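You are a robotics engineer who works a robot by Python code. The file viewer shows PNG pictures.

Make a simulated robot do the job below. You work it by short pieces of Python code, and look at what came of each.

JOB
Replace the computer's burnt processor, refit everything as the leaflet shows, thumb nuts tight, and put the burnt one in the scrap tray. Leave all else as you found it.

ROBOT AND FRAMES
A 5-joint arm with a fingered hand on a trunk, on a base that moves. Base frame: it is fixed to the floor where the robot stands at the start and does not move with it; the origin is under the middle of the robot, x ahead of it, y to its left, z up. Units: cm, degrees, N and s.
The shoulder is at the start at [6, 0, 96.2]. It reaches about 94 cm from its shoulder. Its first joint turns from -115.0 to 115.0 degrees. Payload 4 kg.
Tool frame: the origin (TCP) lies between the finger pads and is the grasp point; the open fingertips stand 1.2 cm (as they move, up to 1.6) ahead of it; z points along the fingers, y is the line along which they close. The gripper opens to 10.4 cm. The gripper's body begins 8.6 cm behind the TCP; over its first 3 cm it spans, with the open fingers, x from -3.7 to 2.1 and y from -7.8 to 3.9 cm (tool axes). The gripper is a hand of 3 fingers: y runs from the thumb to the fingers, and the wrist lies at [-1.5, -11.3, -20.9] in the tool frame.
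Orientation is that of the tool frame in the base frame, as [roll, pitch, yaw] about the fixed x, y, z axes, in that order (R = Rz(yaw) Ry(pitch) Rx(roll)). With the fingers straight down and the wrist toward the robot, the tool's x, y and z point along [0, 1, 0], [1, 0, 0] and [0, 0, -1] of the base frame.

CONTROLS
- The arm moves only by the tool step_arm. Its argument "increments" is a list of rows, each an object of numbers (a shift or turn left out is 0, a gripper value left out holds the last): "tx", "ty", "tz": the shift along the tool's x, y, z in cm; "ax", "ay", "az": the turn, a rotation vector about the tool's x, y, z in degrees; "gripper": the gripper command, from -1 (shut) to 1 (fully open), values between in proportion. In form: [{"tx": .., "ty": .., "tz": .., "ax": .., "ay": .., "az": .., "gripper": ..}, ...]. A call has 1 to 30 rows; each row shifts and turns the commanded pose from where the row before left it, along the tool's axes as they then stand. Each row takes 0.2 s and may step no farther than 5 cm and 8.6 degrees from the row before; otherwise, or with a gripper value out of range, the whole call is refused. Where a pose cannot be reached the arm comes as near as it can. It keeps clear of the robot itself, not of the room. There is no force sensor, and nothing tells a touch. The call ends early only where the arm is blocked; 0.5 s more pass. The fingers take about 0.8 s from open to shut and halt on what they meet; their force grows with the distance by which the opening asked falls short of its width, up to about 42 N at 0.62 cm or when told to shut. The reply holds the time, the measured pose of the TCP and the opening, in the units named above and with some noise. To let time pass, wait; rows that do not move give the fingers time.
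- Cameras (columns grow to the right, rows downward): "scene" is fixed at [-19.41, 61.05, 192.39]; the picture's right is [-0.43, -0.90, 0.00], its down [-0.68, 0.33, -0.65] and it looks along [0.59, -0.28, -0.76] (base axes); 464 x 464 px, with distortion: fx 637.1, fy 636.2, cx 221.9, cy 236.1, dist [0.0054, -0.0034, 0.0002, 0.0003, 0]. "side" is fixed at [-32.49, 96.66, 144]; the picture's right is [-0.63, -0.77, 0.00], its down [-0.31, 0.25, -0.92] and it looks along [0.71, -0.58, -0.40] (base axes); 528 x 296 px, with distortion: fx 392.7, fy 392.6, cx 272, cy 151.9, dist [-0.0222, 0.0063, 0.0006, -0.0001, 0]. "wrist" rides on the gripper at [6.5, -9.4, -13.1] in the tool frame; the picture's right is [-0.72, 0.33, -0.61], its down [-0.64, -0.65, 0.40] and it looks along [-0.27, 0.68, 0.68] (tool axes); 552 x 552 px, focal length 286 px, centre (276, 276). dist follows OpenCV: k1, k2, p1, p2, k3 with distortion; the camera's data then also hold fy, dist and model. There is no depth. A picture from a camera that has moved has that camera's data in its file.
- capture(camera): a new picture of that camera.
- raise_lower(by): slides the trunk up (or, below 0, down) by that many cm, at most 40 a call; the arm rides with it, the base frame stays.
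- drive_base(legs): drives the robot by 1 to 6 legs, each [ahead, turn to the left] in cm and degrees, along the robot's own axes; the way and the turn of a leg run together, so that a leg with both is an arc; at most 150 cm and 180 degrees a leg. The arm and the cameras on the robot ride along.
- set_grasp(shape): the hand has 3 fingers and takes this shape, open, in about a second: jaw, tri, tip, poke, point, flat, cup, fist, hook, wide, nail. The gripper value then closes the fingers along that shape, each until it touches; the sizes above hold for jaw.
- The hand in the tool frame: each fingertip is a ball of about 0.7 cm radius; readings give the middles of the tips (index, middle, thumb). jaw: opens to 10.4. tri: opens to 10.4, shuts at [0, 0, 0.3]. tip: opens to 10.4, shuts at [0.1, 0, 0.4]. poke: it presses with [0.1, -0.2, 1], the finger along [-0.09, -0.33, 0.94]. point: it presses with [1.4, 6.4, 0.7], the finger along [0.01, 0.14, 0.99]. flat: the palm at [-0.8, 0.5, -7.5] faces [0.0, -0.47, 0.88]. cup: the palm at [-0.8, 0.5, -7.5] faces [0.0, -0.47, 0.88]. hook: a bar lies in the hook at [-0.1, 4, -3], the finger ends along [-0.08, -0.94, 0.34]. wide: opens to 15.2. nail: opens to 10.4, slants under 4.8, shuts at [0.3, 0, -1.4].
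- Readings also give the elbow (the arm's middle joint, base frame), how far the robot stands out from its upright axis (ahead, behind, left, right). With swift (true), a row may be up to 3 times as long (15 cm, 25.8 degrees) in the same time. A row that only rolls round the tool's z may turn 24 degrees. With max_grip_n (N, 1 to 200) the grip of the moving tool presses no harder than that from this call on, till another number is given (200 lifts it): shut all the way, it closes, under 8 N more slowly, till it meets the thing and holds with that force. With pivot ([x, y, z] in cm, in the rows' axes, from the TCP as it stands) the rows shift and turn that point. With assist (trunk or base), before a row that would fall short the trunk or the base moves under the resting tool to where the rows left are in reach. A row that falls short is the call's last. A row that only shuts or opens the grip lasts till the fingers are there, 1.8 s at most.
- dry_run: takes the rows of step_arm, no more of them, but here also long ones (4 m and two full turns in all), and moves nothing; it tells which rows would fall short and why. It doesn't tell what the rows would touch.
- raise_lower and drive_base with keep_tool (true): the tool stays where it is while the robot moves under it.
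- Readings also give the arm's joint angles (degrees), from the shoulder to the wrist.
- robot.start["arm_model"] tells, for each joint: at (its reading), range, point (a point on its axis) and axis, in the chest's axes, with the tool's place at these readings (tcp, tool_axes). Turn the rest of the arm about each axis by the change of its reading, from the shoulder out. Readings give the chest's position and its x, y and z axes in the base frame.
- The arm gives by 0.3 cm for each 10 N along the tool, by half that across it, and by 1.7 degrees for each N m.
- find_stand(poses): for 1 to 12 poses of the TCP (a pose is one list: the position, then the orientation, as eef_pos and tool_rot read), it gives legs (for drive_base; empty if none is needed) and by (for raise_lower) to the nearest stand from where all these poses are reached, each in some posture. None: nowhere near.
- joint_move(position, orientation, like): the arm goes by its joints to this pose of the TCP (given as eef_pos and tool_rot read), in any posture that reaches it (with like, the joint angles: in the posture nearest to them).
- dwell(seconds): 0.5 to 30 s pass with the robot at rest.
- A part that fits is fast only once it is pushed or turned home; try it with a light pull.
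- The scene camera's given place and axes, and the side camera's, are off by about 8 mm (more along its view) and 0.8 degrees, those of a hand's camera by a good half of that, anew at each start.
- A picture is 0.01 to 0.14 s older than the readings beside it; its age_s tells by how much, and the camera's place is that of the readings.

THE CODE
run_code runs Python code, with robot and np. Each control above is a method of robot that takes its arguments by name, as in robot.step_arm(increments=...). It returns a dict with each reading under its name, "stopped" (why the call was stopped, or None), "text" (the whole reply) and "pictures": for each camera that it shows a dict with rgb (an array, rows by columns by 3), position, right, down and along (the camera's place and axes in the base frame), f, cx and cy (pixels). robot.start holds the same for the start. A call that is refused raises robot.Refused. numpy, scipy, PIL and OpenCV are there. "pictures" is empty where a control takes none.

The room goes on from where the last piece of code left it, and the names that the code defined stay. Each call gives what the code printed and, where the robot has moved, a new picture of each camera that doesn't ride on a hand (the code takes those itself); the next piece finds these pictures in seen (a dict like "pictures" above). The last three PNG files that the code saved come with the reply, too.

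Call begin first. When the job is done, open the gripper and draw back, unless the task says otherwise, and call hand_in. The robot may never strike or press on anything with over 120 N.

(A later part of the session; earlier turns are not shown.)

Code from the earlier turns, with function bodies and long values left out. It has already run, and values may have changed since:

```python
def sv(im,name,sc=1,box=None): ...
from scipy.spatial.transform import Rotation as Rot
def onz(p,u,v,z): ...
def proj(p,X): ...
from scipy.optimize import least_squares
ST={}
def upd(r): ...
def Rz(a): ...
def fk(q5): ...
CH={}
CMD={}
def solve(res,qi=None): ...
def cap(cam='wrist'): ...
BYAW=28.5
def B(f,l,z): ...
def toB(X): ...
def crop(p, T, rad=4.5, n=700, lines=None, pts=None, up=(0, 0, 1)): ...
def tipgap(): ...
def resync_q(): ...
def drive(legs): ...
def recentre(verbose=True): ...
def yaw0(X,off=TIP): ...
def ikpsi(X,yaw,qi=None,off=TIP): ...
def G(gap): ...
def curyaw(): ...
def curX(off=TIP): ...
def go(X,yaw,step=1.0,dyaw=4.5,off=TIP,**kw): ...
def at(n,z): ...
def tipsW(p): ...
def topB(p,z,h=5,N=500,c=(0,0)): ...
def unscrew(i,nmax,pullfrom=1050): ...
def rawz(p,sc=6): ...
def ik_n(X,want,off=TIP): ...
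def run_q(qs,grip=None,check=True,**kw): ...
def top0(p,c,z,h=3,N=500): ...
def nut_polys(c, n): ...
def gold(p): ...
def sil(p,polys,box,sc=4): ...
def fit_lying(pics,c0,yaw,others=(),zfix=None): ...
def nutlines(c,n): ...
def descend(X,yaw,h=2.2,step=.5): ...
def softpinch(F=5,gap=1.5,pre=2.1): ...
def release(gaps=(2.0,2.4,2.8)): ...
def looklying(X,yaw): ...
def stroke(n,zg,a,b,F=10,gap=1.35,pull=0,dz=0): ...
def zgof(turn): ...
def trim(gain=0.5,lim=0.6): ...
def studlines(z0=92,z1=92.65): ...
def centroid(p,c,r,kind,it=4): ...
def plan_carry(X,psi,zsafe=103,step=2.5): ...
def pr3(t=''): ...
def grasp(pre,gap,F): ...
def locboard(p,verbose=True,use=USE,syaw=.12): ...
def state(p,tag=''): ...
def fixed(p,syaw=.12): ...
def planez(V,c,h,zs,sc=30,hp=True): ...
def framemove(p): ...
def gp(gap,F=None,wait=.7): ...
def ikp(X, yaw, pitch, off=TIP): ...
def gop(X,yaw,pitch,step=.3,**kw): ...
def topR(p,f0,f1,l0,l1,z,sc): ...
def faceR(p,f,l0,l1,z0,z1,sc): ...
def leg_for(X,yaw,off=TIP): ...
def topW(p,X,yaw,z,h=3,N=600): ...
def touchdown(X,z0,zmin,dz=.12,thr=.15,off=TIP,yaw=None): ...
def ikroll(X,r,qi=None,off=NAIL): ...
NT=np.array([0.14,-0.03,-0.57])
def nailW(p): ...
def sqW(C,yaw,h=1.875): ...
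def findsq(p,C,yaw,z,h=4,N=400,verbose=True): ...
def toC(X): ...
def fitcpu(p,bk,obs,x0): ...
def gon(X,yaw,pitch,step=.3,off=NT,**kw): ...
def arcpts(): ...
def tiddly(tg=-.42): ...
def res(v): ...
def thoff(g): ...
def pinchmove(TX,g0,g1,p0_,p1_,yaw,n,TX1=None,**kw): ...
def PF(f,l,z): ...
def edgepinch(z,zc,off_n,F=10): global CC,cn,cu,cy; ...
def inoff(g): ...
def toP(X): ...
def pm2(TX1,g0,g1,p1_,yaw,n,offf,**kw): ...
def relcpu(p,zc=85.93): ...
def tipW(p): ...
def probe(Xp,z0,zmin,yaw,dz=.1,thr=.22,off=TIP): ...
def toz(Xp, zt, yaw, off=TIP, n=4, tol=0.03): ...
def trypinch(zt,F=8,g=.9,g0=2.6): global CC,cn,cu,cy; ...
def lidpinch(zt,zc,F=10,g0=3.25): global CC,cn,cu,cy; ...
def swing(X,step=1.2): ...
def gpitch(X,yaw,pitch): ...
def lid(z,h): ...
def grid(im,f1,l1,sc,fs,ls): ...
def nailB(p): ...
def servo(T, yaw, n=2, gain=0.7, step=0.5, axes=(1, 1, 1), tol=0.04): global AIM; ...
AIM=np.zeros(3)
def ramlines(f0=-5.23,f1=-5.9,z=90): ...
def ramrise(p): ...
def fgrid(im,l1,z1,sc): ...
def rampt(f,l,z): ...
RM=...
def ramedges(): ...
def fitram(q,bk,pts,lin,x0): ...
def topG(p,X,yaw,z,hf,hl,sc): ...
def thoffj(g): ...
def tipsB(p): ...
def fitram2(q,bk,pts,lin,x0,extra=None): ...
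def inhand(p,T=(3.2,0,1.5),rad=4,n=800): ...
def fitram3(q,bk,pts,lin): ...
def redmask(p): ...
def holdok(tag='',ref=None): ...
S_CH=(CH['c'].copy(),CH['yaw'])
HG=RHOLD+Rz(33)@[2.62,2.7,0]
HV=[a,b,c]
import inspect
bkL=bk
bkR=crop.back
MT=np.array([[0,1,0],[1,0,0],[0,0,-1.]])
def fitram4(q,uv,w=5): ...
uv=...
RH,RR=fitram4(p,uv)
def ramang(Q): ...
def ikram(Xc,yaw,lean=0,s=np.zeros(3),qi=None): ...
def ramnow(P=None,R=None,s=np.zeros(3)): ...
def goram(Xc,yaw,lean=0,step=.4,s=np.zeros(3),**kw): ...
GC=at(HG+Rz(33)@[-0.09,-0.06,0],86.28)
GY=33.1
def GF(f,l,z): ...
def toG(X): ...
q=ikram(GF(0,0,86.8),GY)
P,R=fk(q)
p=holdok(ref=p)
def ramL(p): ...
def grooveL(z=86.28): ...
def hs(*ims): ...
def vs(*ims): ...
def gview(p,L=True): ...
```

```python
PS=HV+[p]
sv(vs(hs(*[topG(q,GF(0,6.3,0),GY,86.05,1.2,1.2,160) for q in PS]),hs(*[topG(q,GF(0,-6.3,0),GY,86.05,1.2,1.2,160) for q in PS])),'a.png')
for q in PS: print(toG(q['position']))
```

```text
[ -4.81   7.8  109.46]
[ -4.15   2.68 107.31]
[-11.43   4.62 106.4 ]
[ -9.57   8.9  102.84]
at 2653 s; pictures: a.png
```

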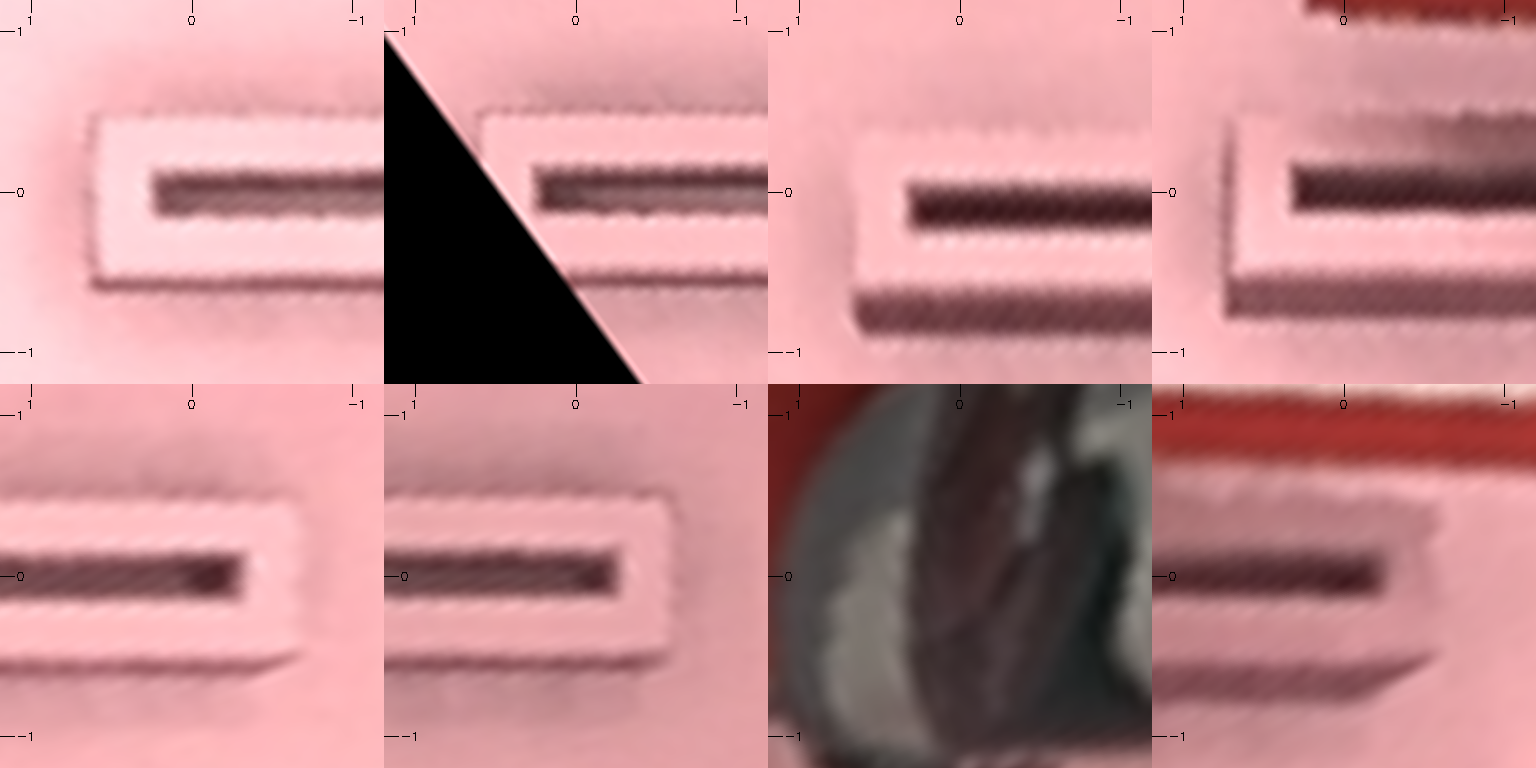

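```python
def grooveL(z=86.04): return [[GF(.135,6.55,z),GF(-.135,6.55,z),GF(-.135,-6.55,z),GF(.135,-6.55,z),GF(.135,6.55,z)]]
def gview(p,L=True,z=86.9):
    ln=ramL(p)+grooveL() if L else None
    a=crop(p,GF(0,5.3,z+.3),2.4,700,lines=ln);gview.L=crop.back;b=crop(p,GF(0,-5.3,z+.3),2.4,700,lines=ln);gview.R=crop.back
    return hs(a,b)
goram(GF(0.03,-.05,86.95),GY+.1,step=.3);upd(robot.dwell(seconds=.5));p=cap();print(p['tips'])
X,a=ramnow(*p['tool']);print(toG(X),a)
sv(vs(gview(p),gview(p,False)),'a.png')
```

```text
[[ 0.52  0.66  0.38]
 [-1.01  0.86  0.42]
 [ 0.1  -0.74  0.27]]
[ 0.02  0.03 86.85] [ 0.11  1.29 33.06]
at 2655 s; pictures: scene, side, a.png
```

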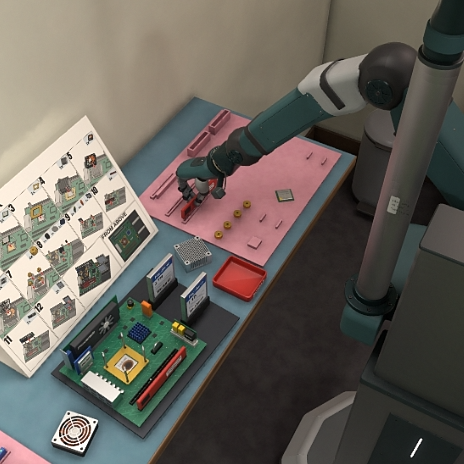

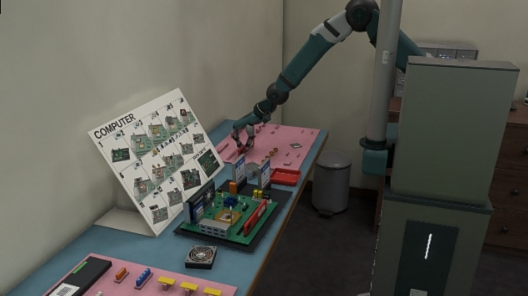

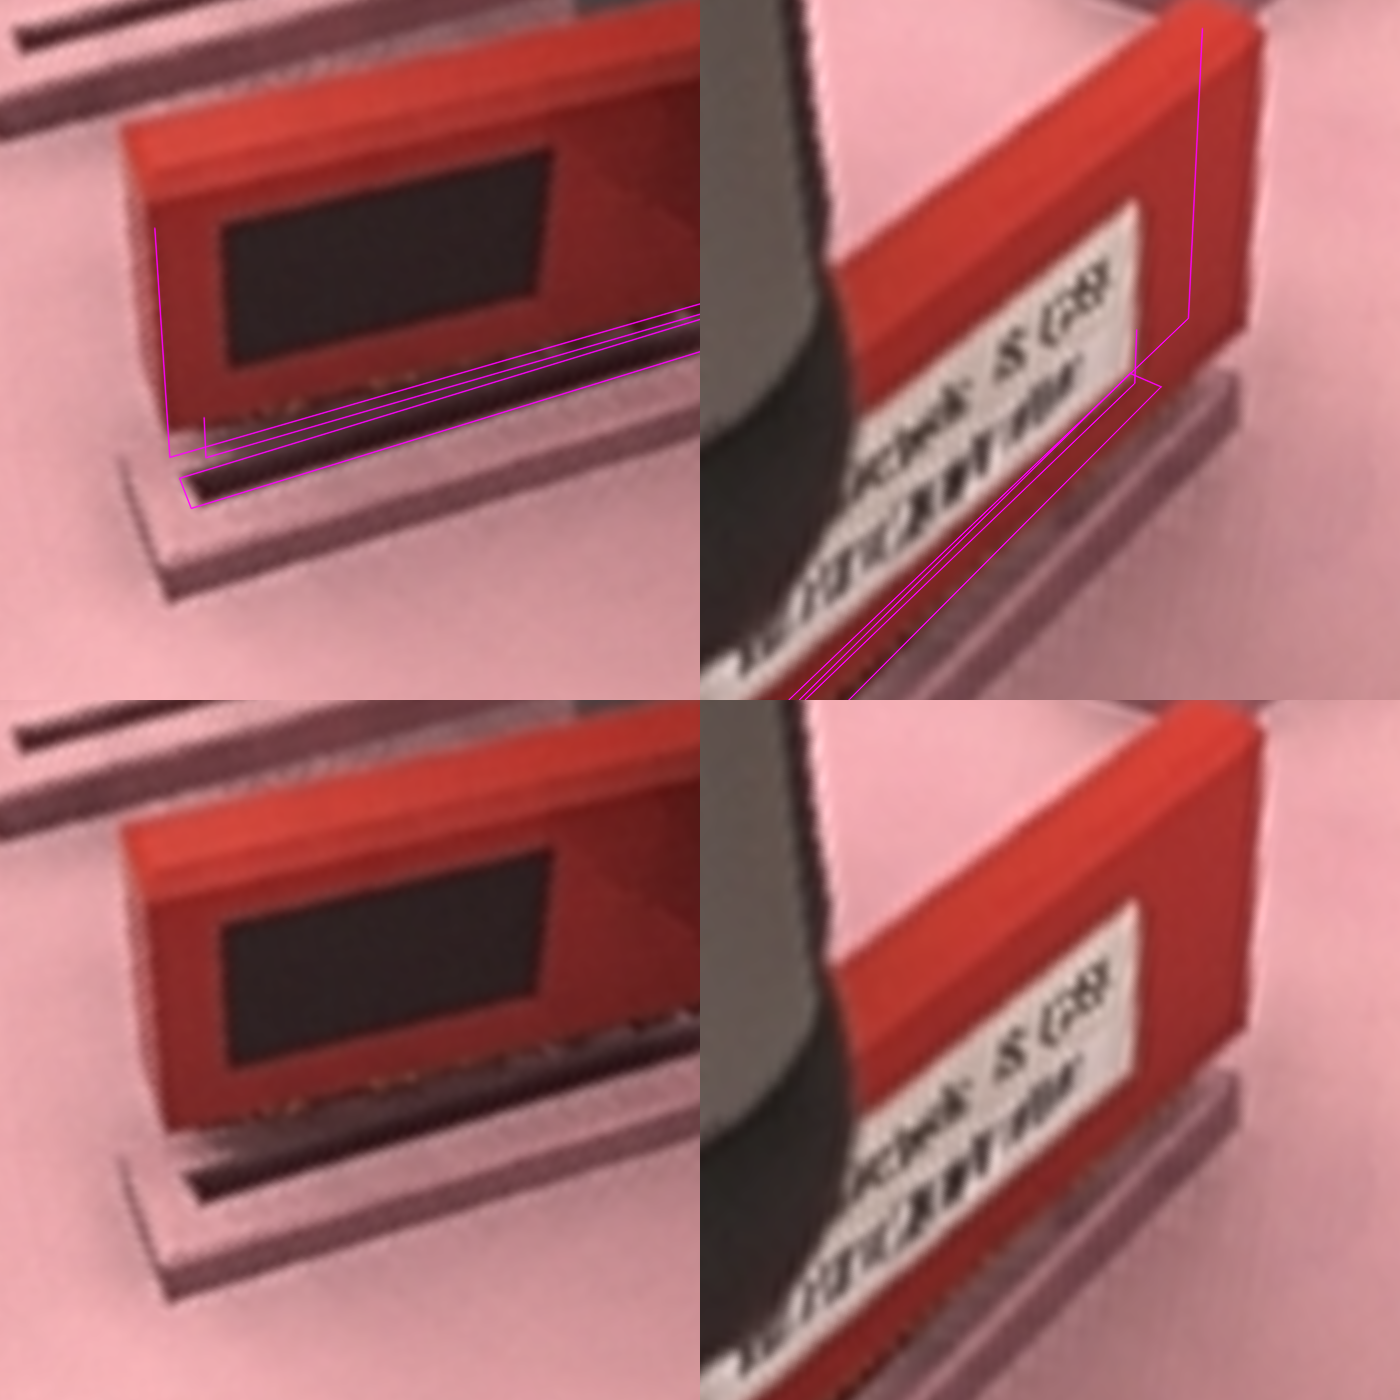

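```python
def refit(p,L,R_):
    global RH,RR
    uv={k:np.array(gview.L(*v)[1:]) for k,v in L.items()};uv.update({k:np.array(gview.R(*v)[1:]) for k,v in R_.items()})
    RH,RR=fitram4(p,uv,3);X,a=ramnow(*p['tool']);print('ram',toG(X),a,[toG(ramnow(*p['tool'],s=np.array([0,l,-.5]))[0]) for l in(6.35,-6.35)])
refit(p,dict(ft=(121,128),nt=(146,202),nb=(166,435),TL=(219,226),TR=(555,146),BR=(537,294),BL=(229,369)),dict(rnb=(548,327),rnt=(565,36)))
q=ikram(GF(0,0,86.8),GY);P,R=fk(q);print(ramang(R@RR),P,np.degrees(np.arctan2(R[1,1],R[0,1])))
```

```text
fit (fwd,left,up; lean,roll,yaw) [-0.17 -2.11 -2.1   2.22  1.26 -1.83] [-0.5 -0.3 -0.6  0.2  0.1  0.   0.6 -0.   0.2 -0.1  0.3  0.1  0.2  0.  -0.   0.1 -0.2 -0.1  0.2]
ram [-0.1  -0.03 86.86] [ 0.18  0.36 29.89] [array([ 0.25,  6.31, 86.4 ]), array([-0.46, -6.37, 86.32])]
[ 0.   -2.06 33.1 ] [72.41 22.87 88.78] 35.01080161904949
at 2655 s; pictures: none, as the robot has not moved
```

```python
goram(GF(0.0,-.05,87.1),GY-.2,step=.15);upd(robot.dwell(seconds=.5));p=cap();print(p['tips'])
X,a=ramnow(*p['tool']);print(toG(X),a)
sv(vs(gview(p),gview(p,False)),'a.png')
```

```text
[[ 0.55  0.75  0.42]
 [-1.19  0.77  0.37]
 [ 0.02 -0.82  0.33]]
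[ 0.01  0.05 86.99] [ 0.11 -1.78 32.71]
at 2657 s; pictures: scene, side, a.png
```

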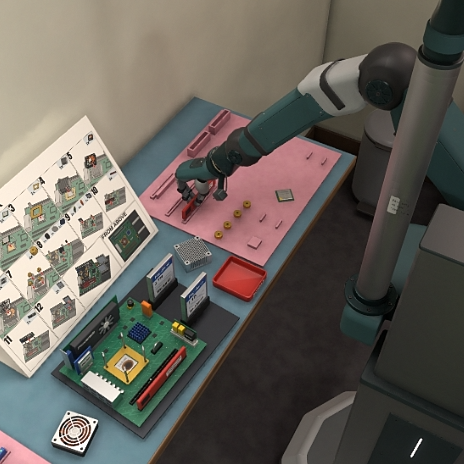

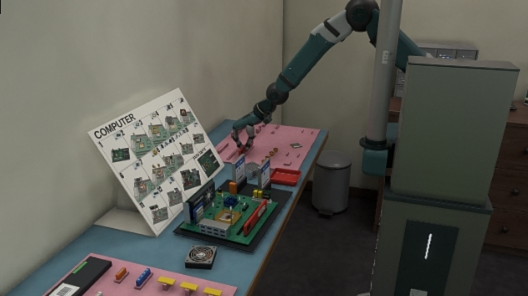

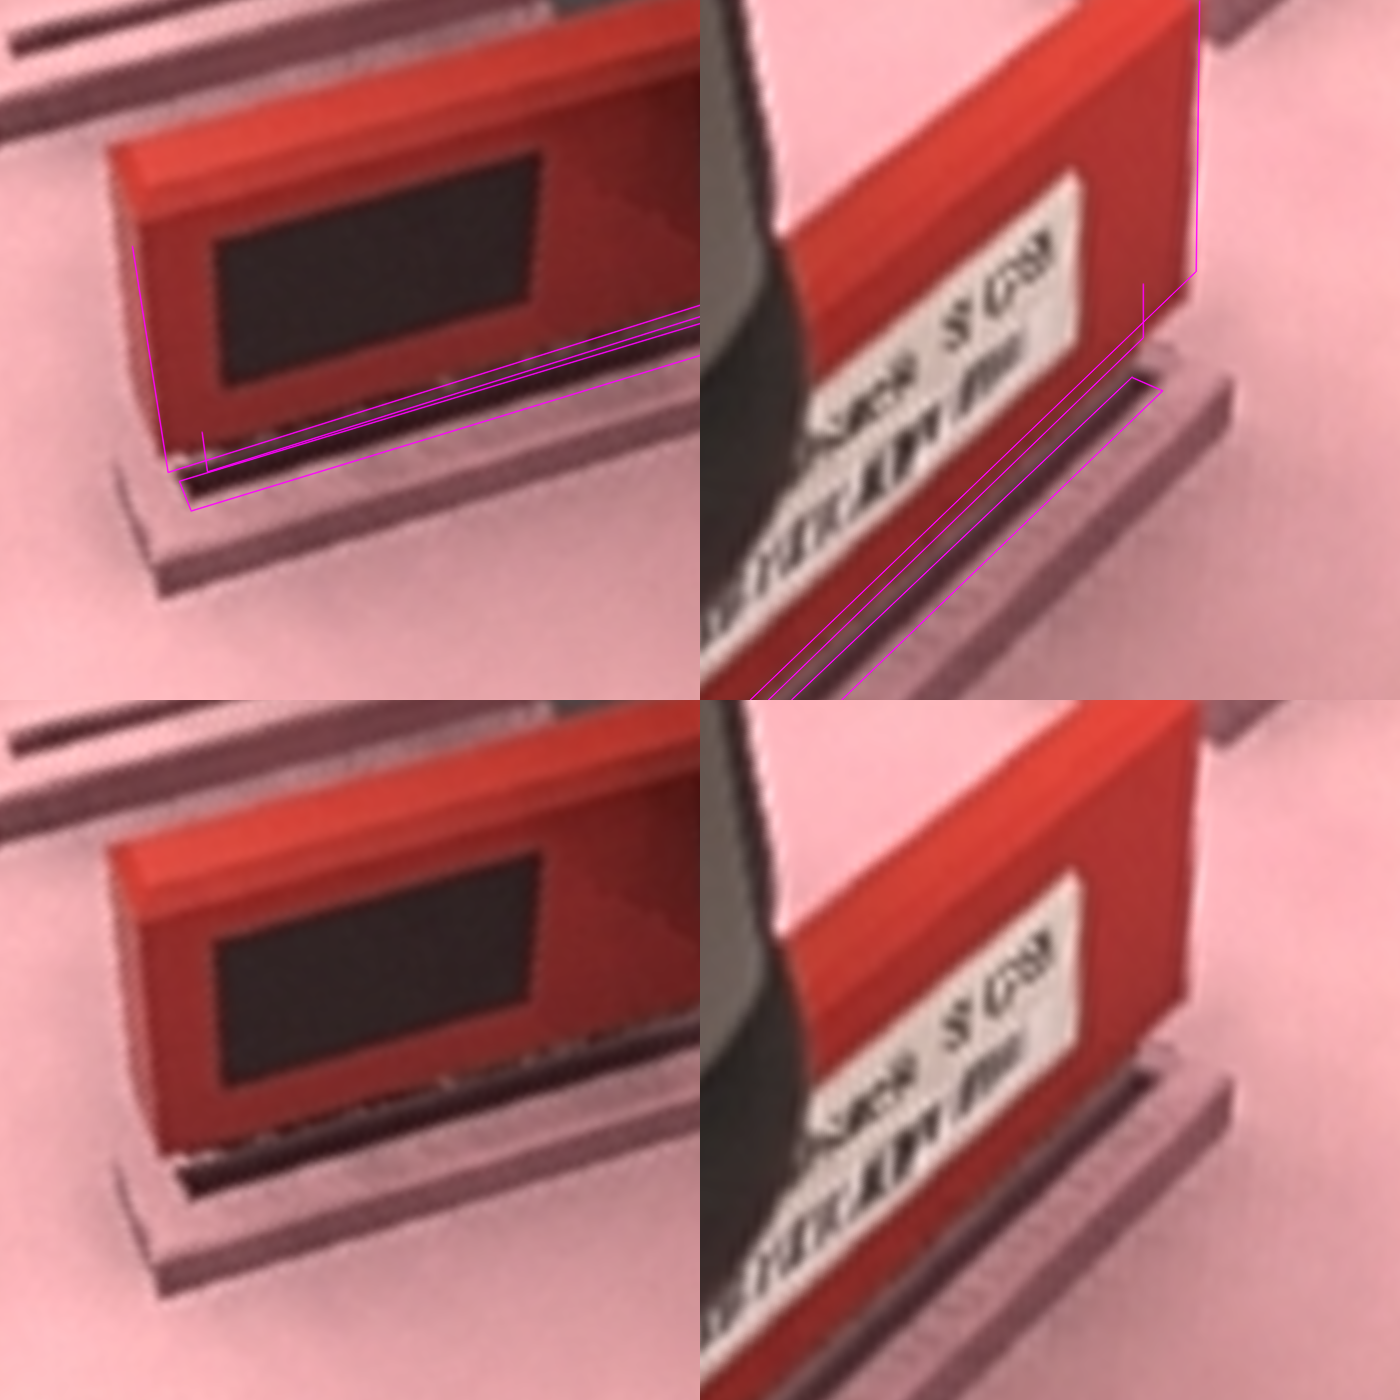

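```python
refit(p,dict(ft=(106,150),nt=(134,222),nb=(161,457),TL=(213,241),TR=(545,150),BR=(529,301),BL=(224,390)),dict(rnb=(489,297),rnt=(500,5)))
for bk_,xy in[(gview.L,(176,468)),(gview.L,(190,498)),(gview.R,(434,371)),(gview.R,(456,381))]:
    print(toG(onz(*bk_(*xy),86.04)),toG(onz(*bk_(*xy),86.12)))
print(p['tool'][0]-CMD['p'])
```

```text
fit (fwd,left,up; lean,roll,yaw) [-0.14 -2.08 -2.15  2.04  2.92 -1.89] [-0.3 -0.2 -0.3  0.5 -0.2  0.2  0.2 -0.1  0.2 -0.3  0.3 -0.   0.2 -0.1 -0.1  0.1 -0.1  0.   0.1]
ram [ 0.04  0.07 86.93] [-0.08 -0.12 32.71] [array([ 0.08,  6.42, 86.42]), array([-0.  , -6.28, 86.45])]
[ 0.25  6.54 86.04] [ 0.19  6.55 86.12]
[-0.03  6.52 86.04] [-0.08  6.53 86.12]
[ 0.16 -6.62 86.04] [ 0.1  -6.54 86.12]
[-0.04 -6.61 86.04] [-0.09 -6.53 86.12]
[-0.03  0.09 -0.11]
at 2657 s; pictures: none, as the robot has not moved
```

```python
go(curX()+[0,0,-.7],curyaw(),step=.15);upd(robot.dwell(seconds=.5));p=cap();print(p['tips'],p['tool'][0]-CMD['p'])
X,a=ramnow(*p['tool']);print(toG(X),a)
sv(vs(gview(p),gview(p,False)),'a.png')
```

```text
[[ 0.55  0.75  0.42]
 [-1.19  0.77  0.37]
 [ 0.02 -0.82  0.33]] [-0.03  0.09 -0.15]
[-0.01  0.07 86.19] [ 1.82  0.   32.78]
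at 2659 s; pictures: scene, side, a.png
```

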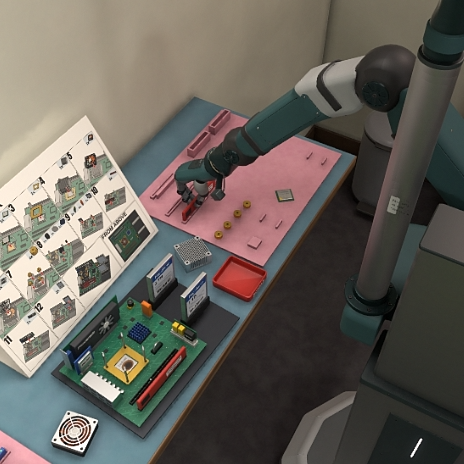

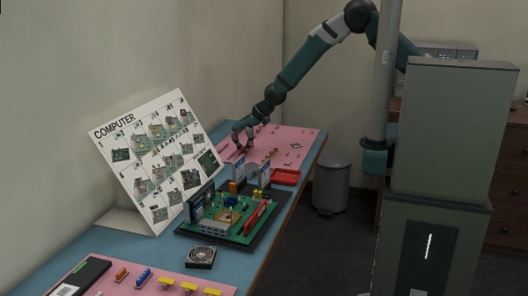

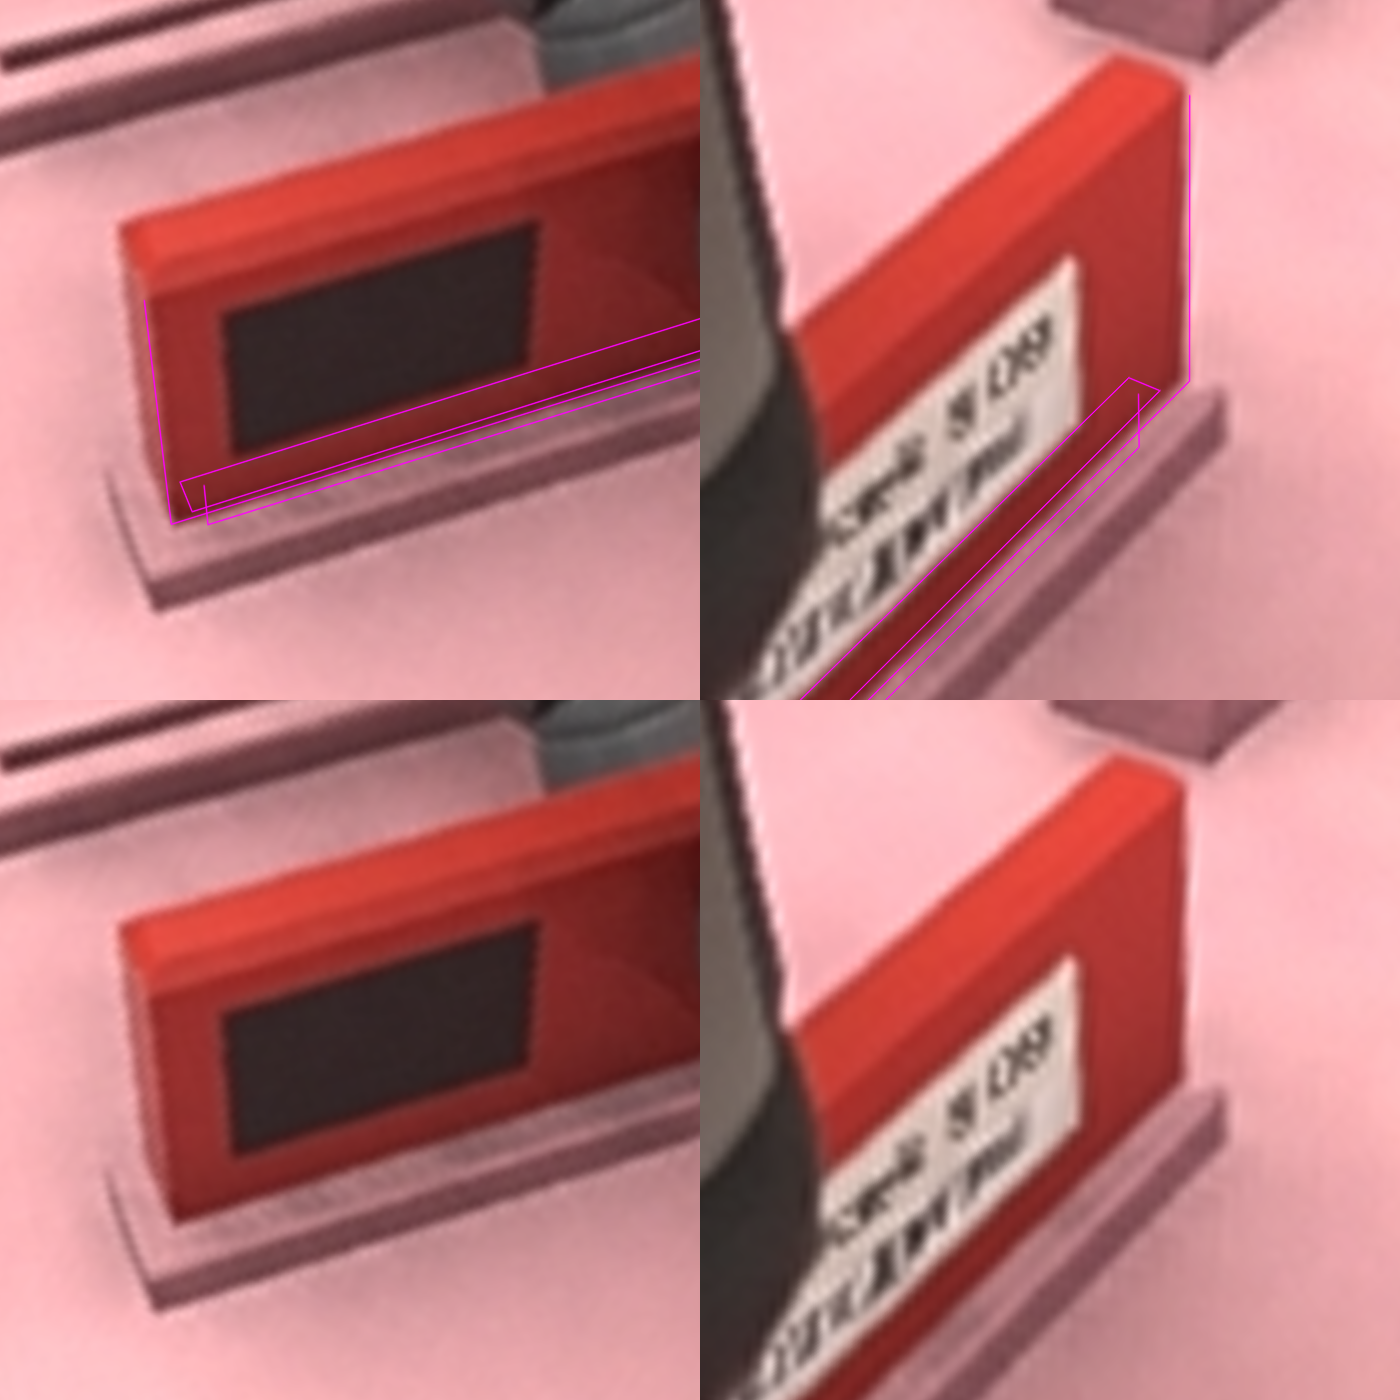

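```python
X,a=ramnow();goram(X+[0,0,-.2]+Rz(GY)@[0,0,0],a[2],0.3,step=.1);upd(robot.dwell(seconds=.5));p0=cap();print(p0['tool'][0]-CMD['p'])
RAMPUT=dict(q=CMD['q'].copy(),tool=p0['tool'],pic=p0,CH=(CH['c'].copy(),CH['yaw']))
gp(.6,5);gp(1.2);gp(2.2);p=cap();print(p['tips'])
sv(vs(gview(p0,False),gview(p,False)),'a.png')
```

```text
[-0.16  0.06  0.1 ]
[[ 0.64  1.76  0.35]
 [-1.11  1.79  0.44]
 [ 0.04 -1.93  0.36]]
at 2666 s; pictures: scene, side, a.png
```

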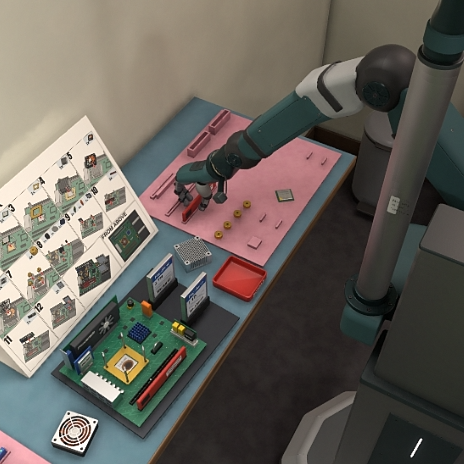

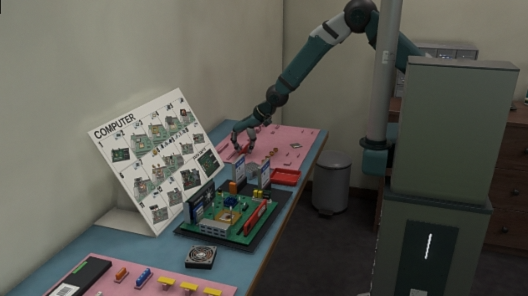

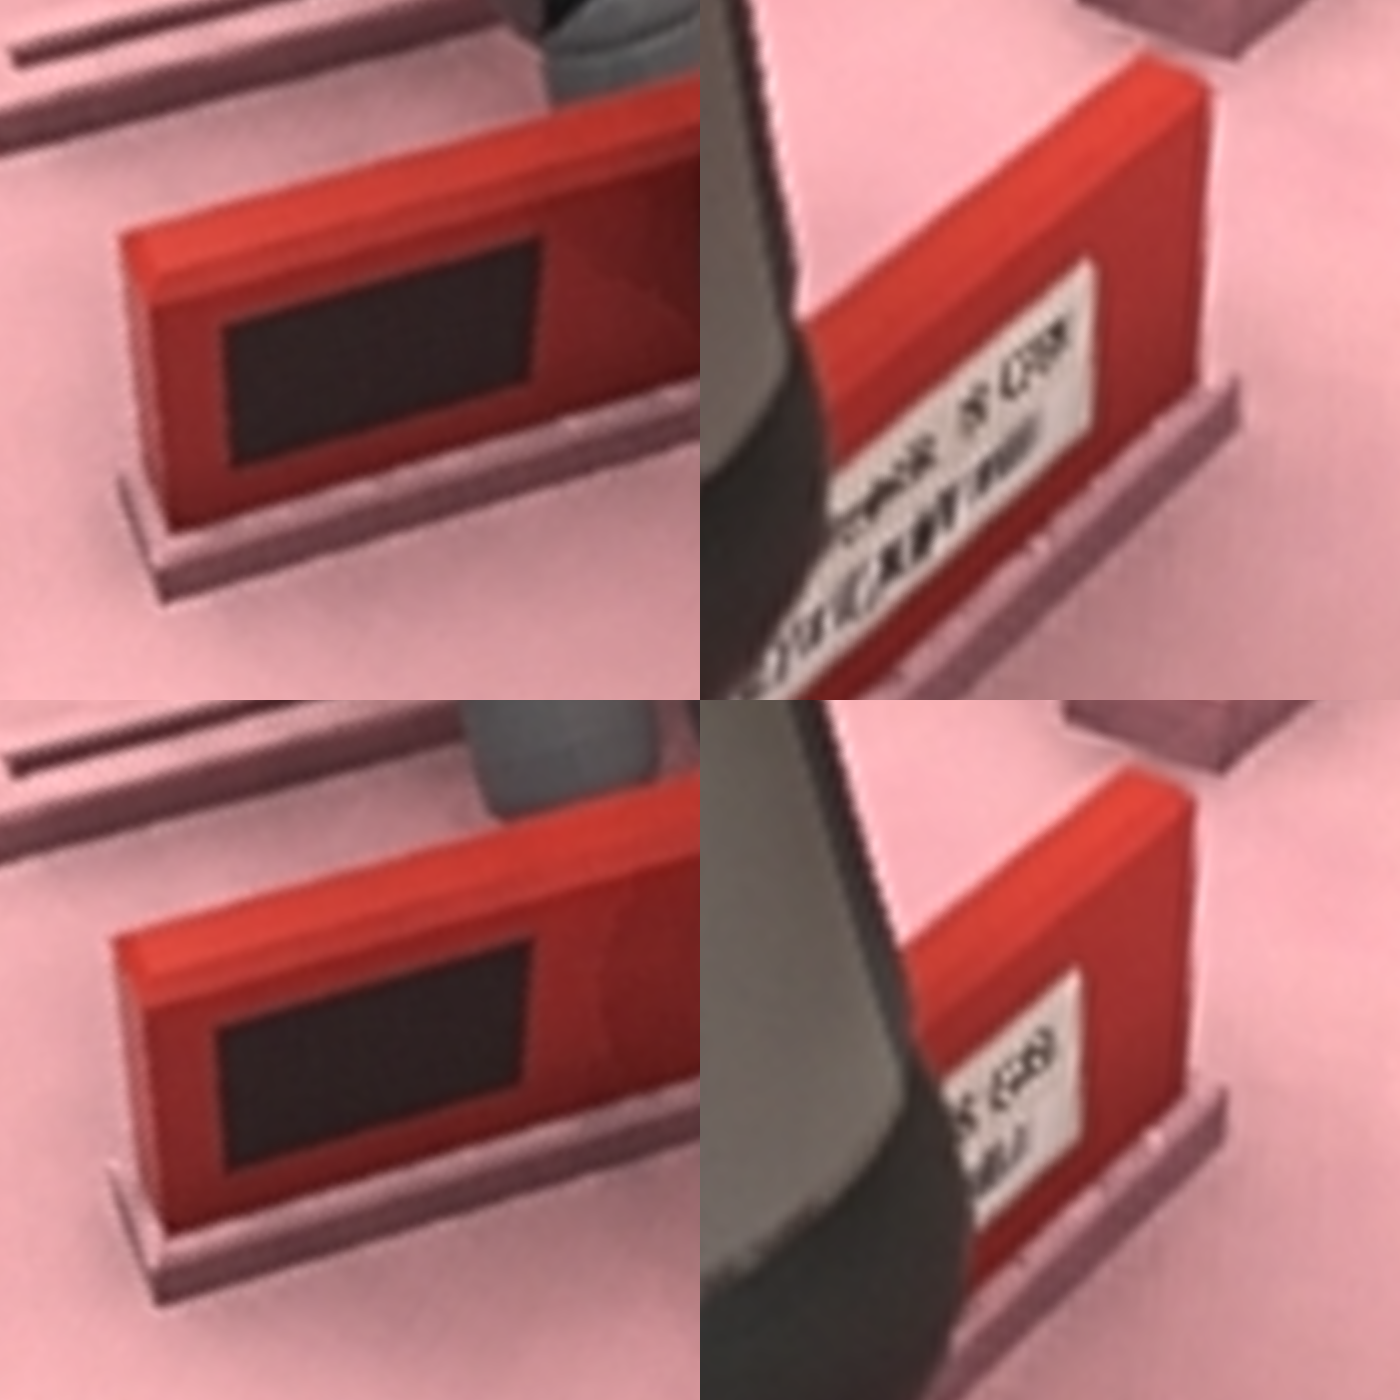

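```python
RAMPUT['open']=p
y=curyaw();go(at(curX(),92),y,step=.6);RAMPUT['above']=cap()
print(S_CH,CH['c'],CH['yaw'])
X=at(curX(),104);go(X,yaw0(X),step=1.5)
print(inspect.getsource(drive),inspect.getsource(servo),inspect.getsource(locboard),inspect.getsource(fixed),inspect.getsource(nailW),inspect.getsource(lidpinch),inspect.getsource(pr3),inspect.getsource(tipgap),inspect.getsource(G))
sv(RAMPUT['above']['rgb'],'a.png',1.5)
```

```text
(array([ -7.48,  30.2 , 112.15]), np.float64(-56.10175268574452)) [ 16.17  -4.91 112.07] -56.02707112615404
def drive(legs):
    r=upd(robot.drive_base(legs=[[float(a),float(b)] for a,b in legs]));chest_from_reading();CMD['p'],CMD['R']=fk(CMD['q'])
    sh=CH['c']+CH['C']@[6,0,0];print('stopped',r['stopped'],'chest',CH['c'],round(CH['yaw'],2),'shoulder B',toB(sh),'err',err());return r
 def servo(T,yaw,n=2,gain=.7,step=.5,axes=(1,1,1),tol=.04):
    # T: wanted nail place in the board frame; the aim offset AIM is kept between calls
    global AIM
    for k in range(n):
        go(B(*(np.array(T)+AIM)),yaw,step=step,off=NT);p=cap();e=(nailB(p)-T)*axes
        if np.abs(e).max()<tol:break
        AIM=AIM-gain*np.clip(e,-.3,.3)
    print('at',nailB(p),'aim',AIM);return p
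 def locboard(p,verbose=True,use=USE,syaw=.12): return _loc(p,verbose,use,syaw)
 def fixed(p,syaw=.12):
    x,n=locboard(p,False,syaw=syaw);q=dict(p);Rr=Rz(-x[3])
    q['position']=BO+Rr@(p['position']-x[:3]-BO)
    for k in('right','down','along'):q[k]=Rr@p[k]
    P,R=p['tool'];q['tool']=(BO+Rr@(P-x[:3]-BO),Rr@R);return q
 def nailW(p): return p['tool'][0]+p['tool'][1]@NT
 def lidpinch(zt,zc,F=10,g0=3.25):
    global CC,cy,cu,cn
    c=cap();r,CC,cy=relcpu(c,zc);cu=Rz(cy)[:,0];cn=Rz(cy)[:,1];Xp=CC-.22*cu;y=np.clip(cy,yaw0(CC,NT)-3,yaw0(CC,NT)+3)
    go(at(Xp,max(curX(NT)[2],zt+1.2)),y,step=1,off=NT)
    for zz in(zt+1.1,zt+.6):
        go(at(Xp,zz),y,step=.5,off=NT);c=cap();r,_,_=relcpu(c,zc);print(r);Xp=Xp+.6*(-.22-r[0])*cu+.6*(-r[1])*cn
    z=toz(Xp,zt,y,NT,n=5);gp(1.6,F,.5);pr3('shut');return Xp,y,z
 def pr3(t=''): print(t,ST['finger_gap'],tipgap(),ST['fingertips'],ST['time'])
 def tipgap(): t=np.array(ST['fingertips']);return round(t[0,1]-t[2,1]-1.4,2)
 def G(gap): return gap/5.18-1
at 2670 s; pictures: scene, side, a.png
```

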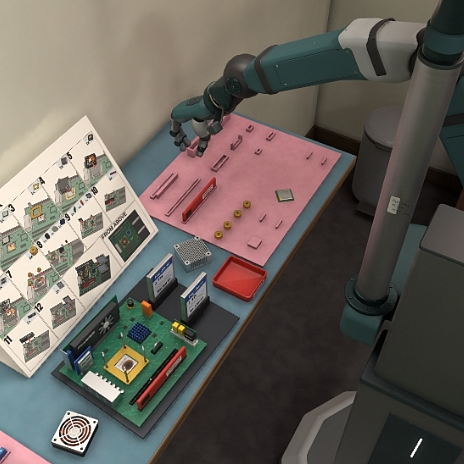

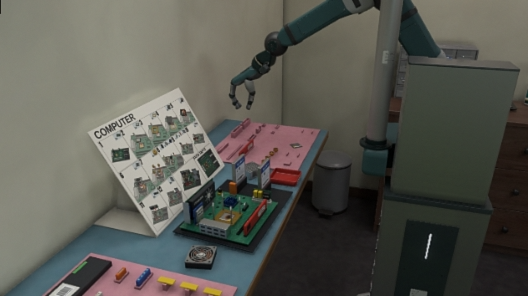

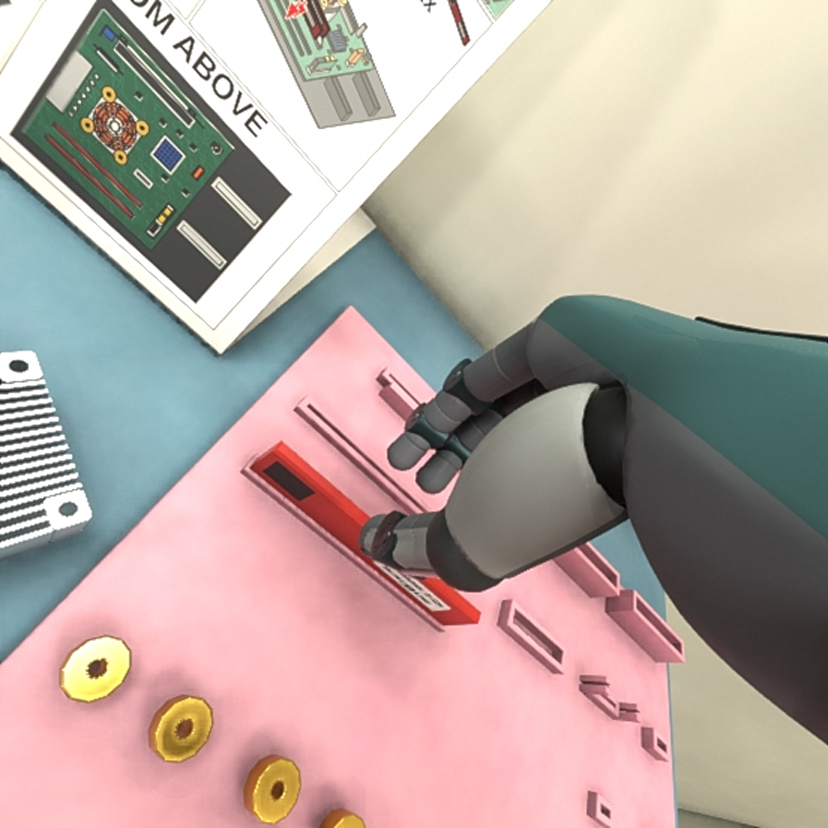

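```python
print(toB(curX()))
b=toB(curX());X=B(-1,b[1],104);go(X,yaw0(X),step=1.5)
dS=(S_CH[0]-CH['c'])@CH['C'];print(dS);drive([[dS[0],0]]);resync_q();recentre()
print(yaw0(B(0,0,88)))
upd(robot.set_grasp(shape='nail'));gp(5.9,10);pr3()
X=B(0,0,99);go(X,yaw0(X),step=1.2);p,dp=trim(.7,1.2);state(p)
sv(p['rgb'],'a.png',2)
```

```text
[ 13.67 -39.78 104.  ]
[-42.33   0.01   0.06]
stopped None chest [ -7.49  30.42 112.03] -56.03 shoulder B [-51.92  -0.28 112.03] err (array([-0.24,  0.18, -0.26]), array([ 0.16,  0.21, -0.24]))
recentre [-0.07  0.07 -0.01] [ 0.02 -0.01  0.09] 0.007
27.68501282628931
 5.93 5.79 [[0.04, 3.55, -0.47], [-0.9, -0.4, -4.71], [0.04, -3.64, -0.67]] 2678.2
 err [-0.03 -0.03  0.01] loc [-0.1  -0.04  0.11] 9 tips [ 3.58 -0.11 99.75] [ -0.38  -0.96 104.  ] [-3.61  0.07 99.97]
at 2680 s; pictures: scene, side, a.png
```

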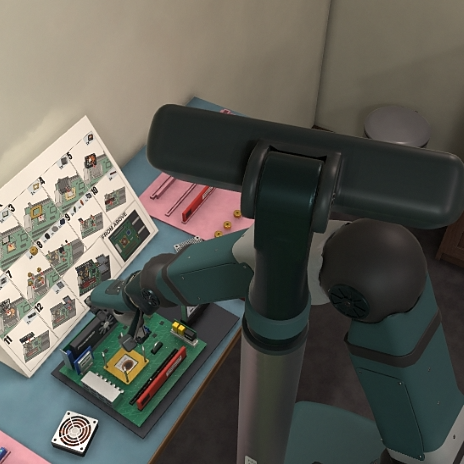

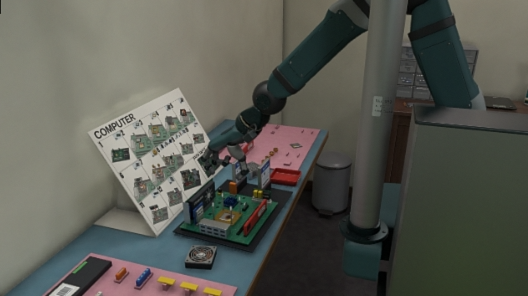

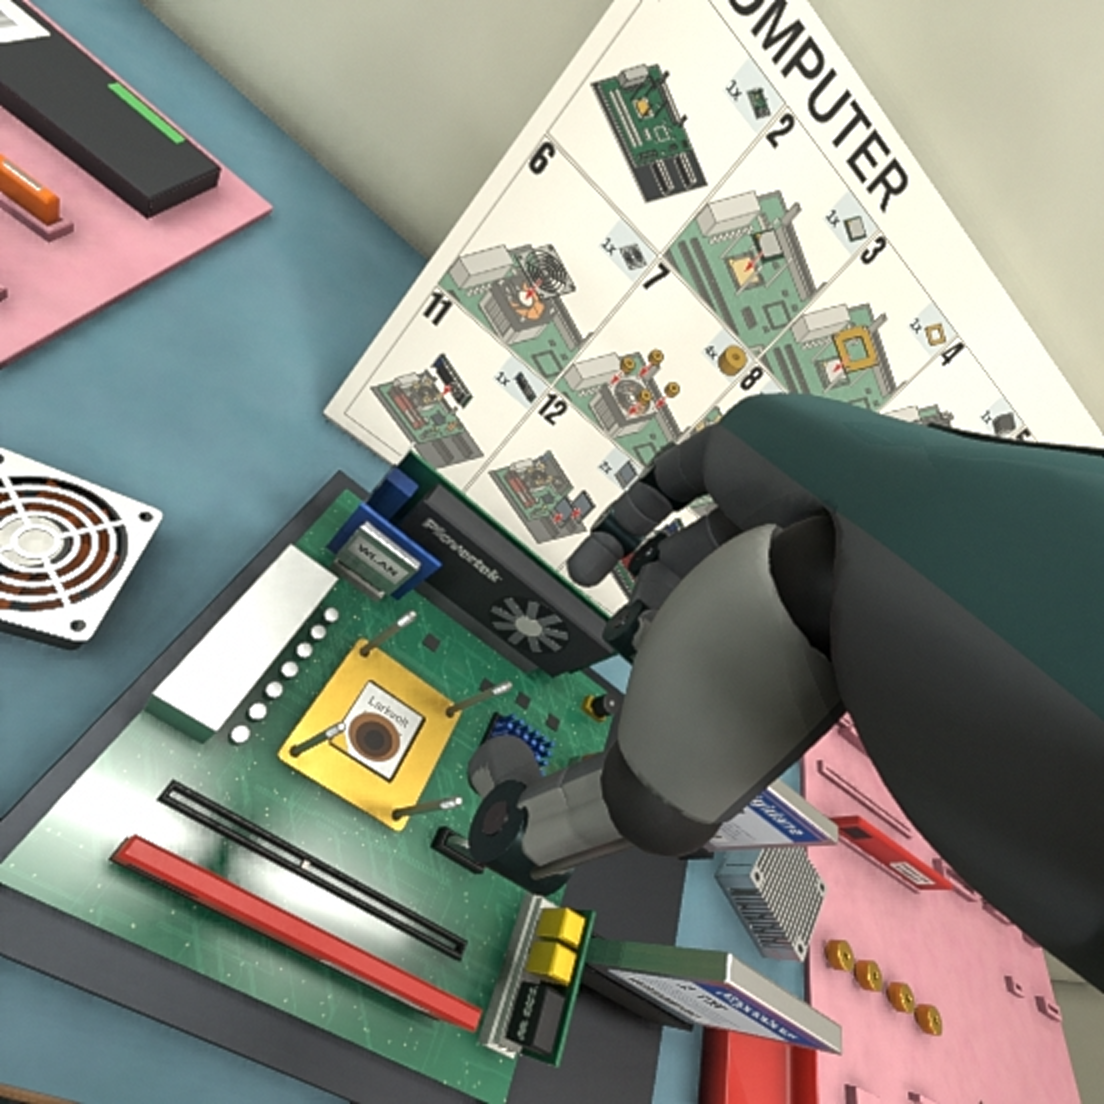

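```python
d_=leg_for(B(0,0.1,88),BYAW,NT);print(d_,AIM)
drive([[d_,0]]);resync_q();recentre();print(yaw0(B(0,0.1,88),NT))
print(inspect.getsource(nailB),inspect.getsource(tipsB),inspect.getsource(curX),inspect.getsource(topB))
AIM=np.zeros(3)
p=servo([-.1,.15,94.5],BYAW,n=2,step=1);print(tipsB(p))
p=servo([-.1,.15,91],BYAW,n=2,step=.7);print(tipsB(p));pr3()
sv(p['rgb'],'a.png',2)
```

```text
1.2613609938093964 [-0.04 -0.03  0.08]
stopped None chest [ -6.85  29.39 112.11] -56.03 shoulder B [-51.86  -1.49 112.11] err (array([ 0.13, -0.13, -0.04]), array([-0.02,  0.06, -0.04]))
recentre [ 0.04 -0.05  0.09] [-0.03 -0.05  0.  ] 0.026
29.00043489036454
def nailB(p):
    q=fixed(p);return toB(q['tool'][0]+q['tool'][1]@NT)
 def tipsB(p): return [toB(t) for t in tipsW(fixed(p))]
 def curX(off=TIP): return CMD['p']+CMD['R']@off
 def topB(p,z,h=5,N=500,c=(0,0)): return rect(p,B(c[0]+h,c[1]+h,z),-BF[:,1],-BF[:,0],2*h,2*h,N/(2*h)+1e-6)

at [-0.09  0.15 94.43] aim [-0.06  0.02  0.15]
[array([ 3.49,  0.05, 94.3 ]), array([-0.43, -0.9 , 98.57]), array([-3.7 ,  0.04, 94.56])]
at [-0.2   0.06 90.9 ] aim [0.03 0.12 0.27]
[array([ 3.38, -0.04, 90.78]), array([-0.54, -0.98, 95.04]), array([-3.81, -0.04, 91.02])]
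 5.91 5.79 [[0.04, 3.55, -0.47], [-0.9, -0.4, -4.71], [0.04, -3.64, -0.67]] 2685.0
at 2685 s; pictures: scene, side, a.png
```

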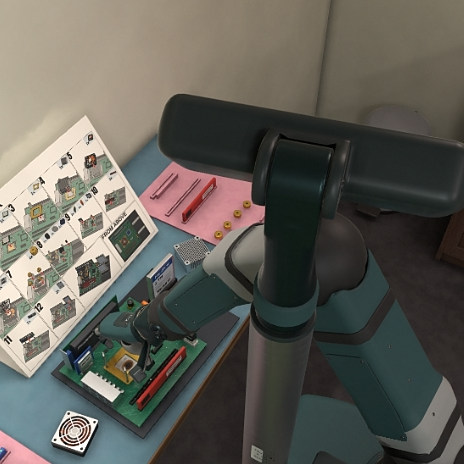

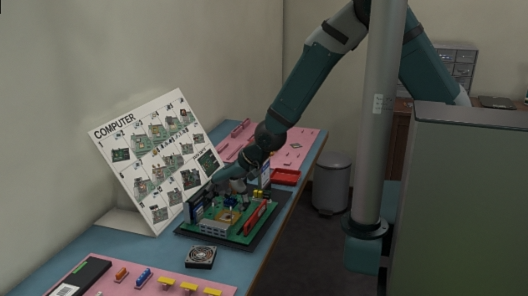

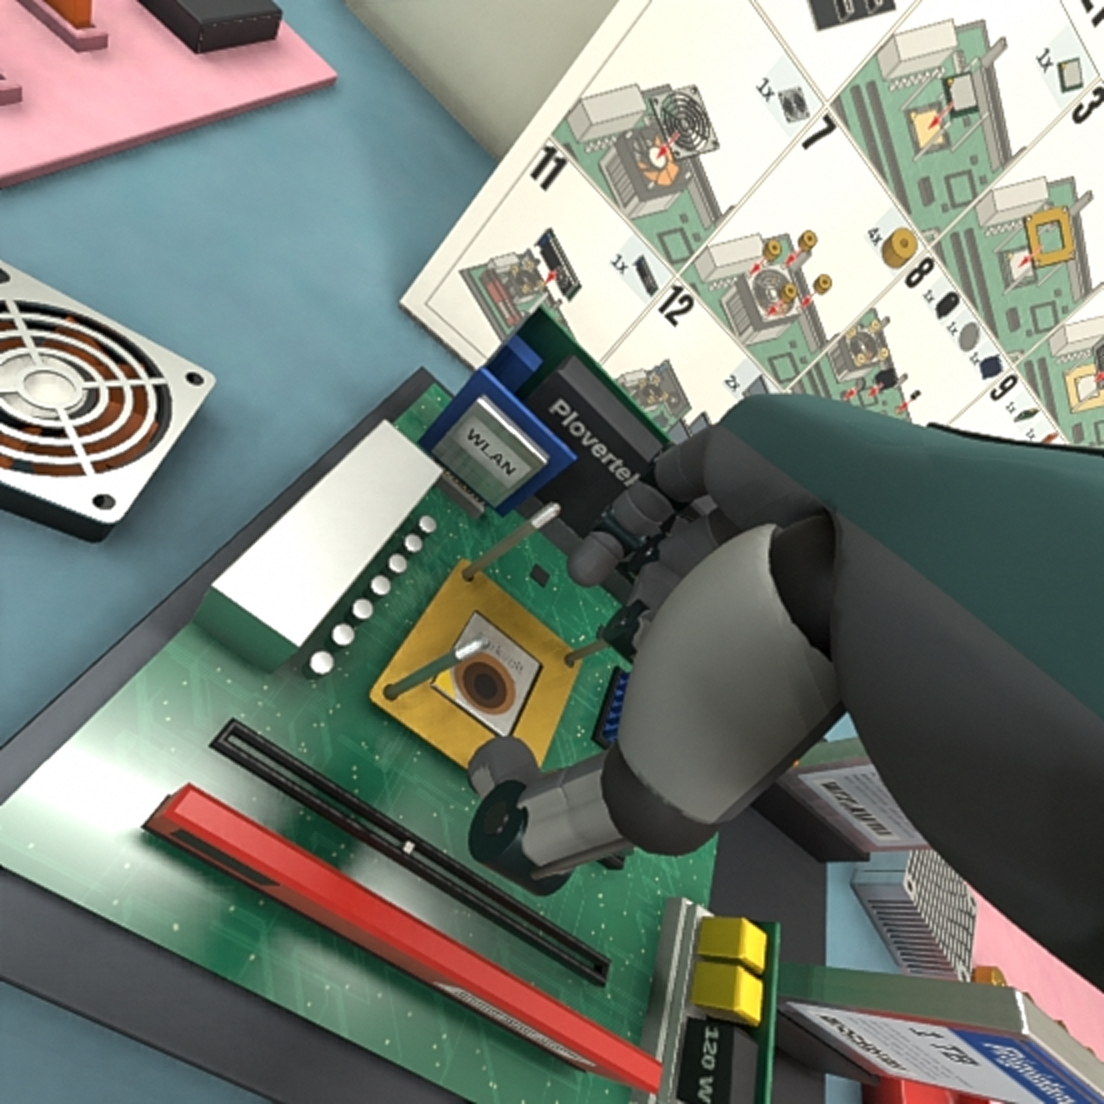

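```python
for g in[5.5,5.2,4.9,5.9]:
    gp(g,10,.5);pr3(g)
p=servo([-.12,.15,89.2],BYAW,n=2,step=.5);print(tipsB(p))
q=fixed(p);sv(crop(q,B(0,0,88),6,1000,pts=tipsW(q)),'a.png')
```

```text
5.5 5.44 5.53 [[0.04, 3.36, -0.87], [-0.9, -0.4, -4.71], [0.04, -3.57, -0.94]] 2686.9
5.2 5.27 5.27 [[-0.01, 3.35, -1.15], [-0.88, -0.35, -4.75], [-0.03, -3.32, -1.11]] 2688.2
4.9 4.9 5.05 [[0.12, 3.2, -1.33], [-0.99, -0.48, -4.72], [0.11, -3.25, -1.45]] 2689.8
5.9 5.87 6.06 [[-0.05, 3.72, -0.57], [-0.99, -0.48, -4.72], [0.0, -3.74, -0.59]] 2691.3
at [-0.09  0.23 89.21] aim [-0.05  0.01  0.22]
[array([ 3.66,  0.05, 89.19]), array([-0.51, -0.91, 93.36]), array([-3.8 ,  0.08, 89.25])]
at 2693 s; pictures: scene, side, a.png
```

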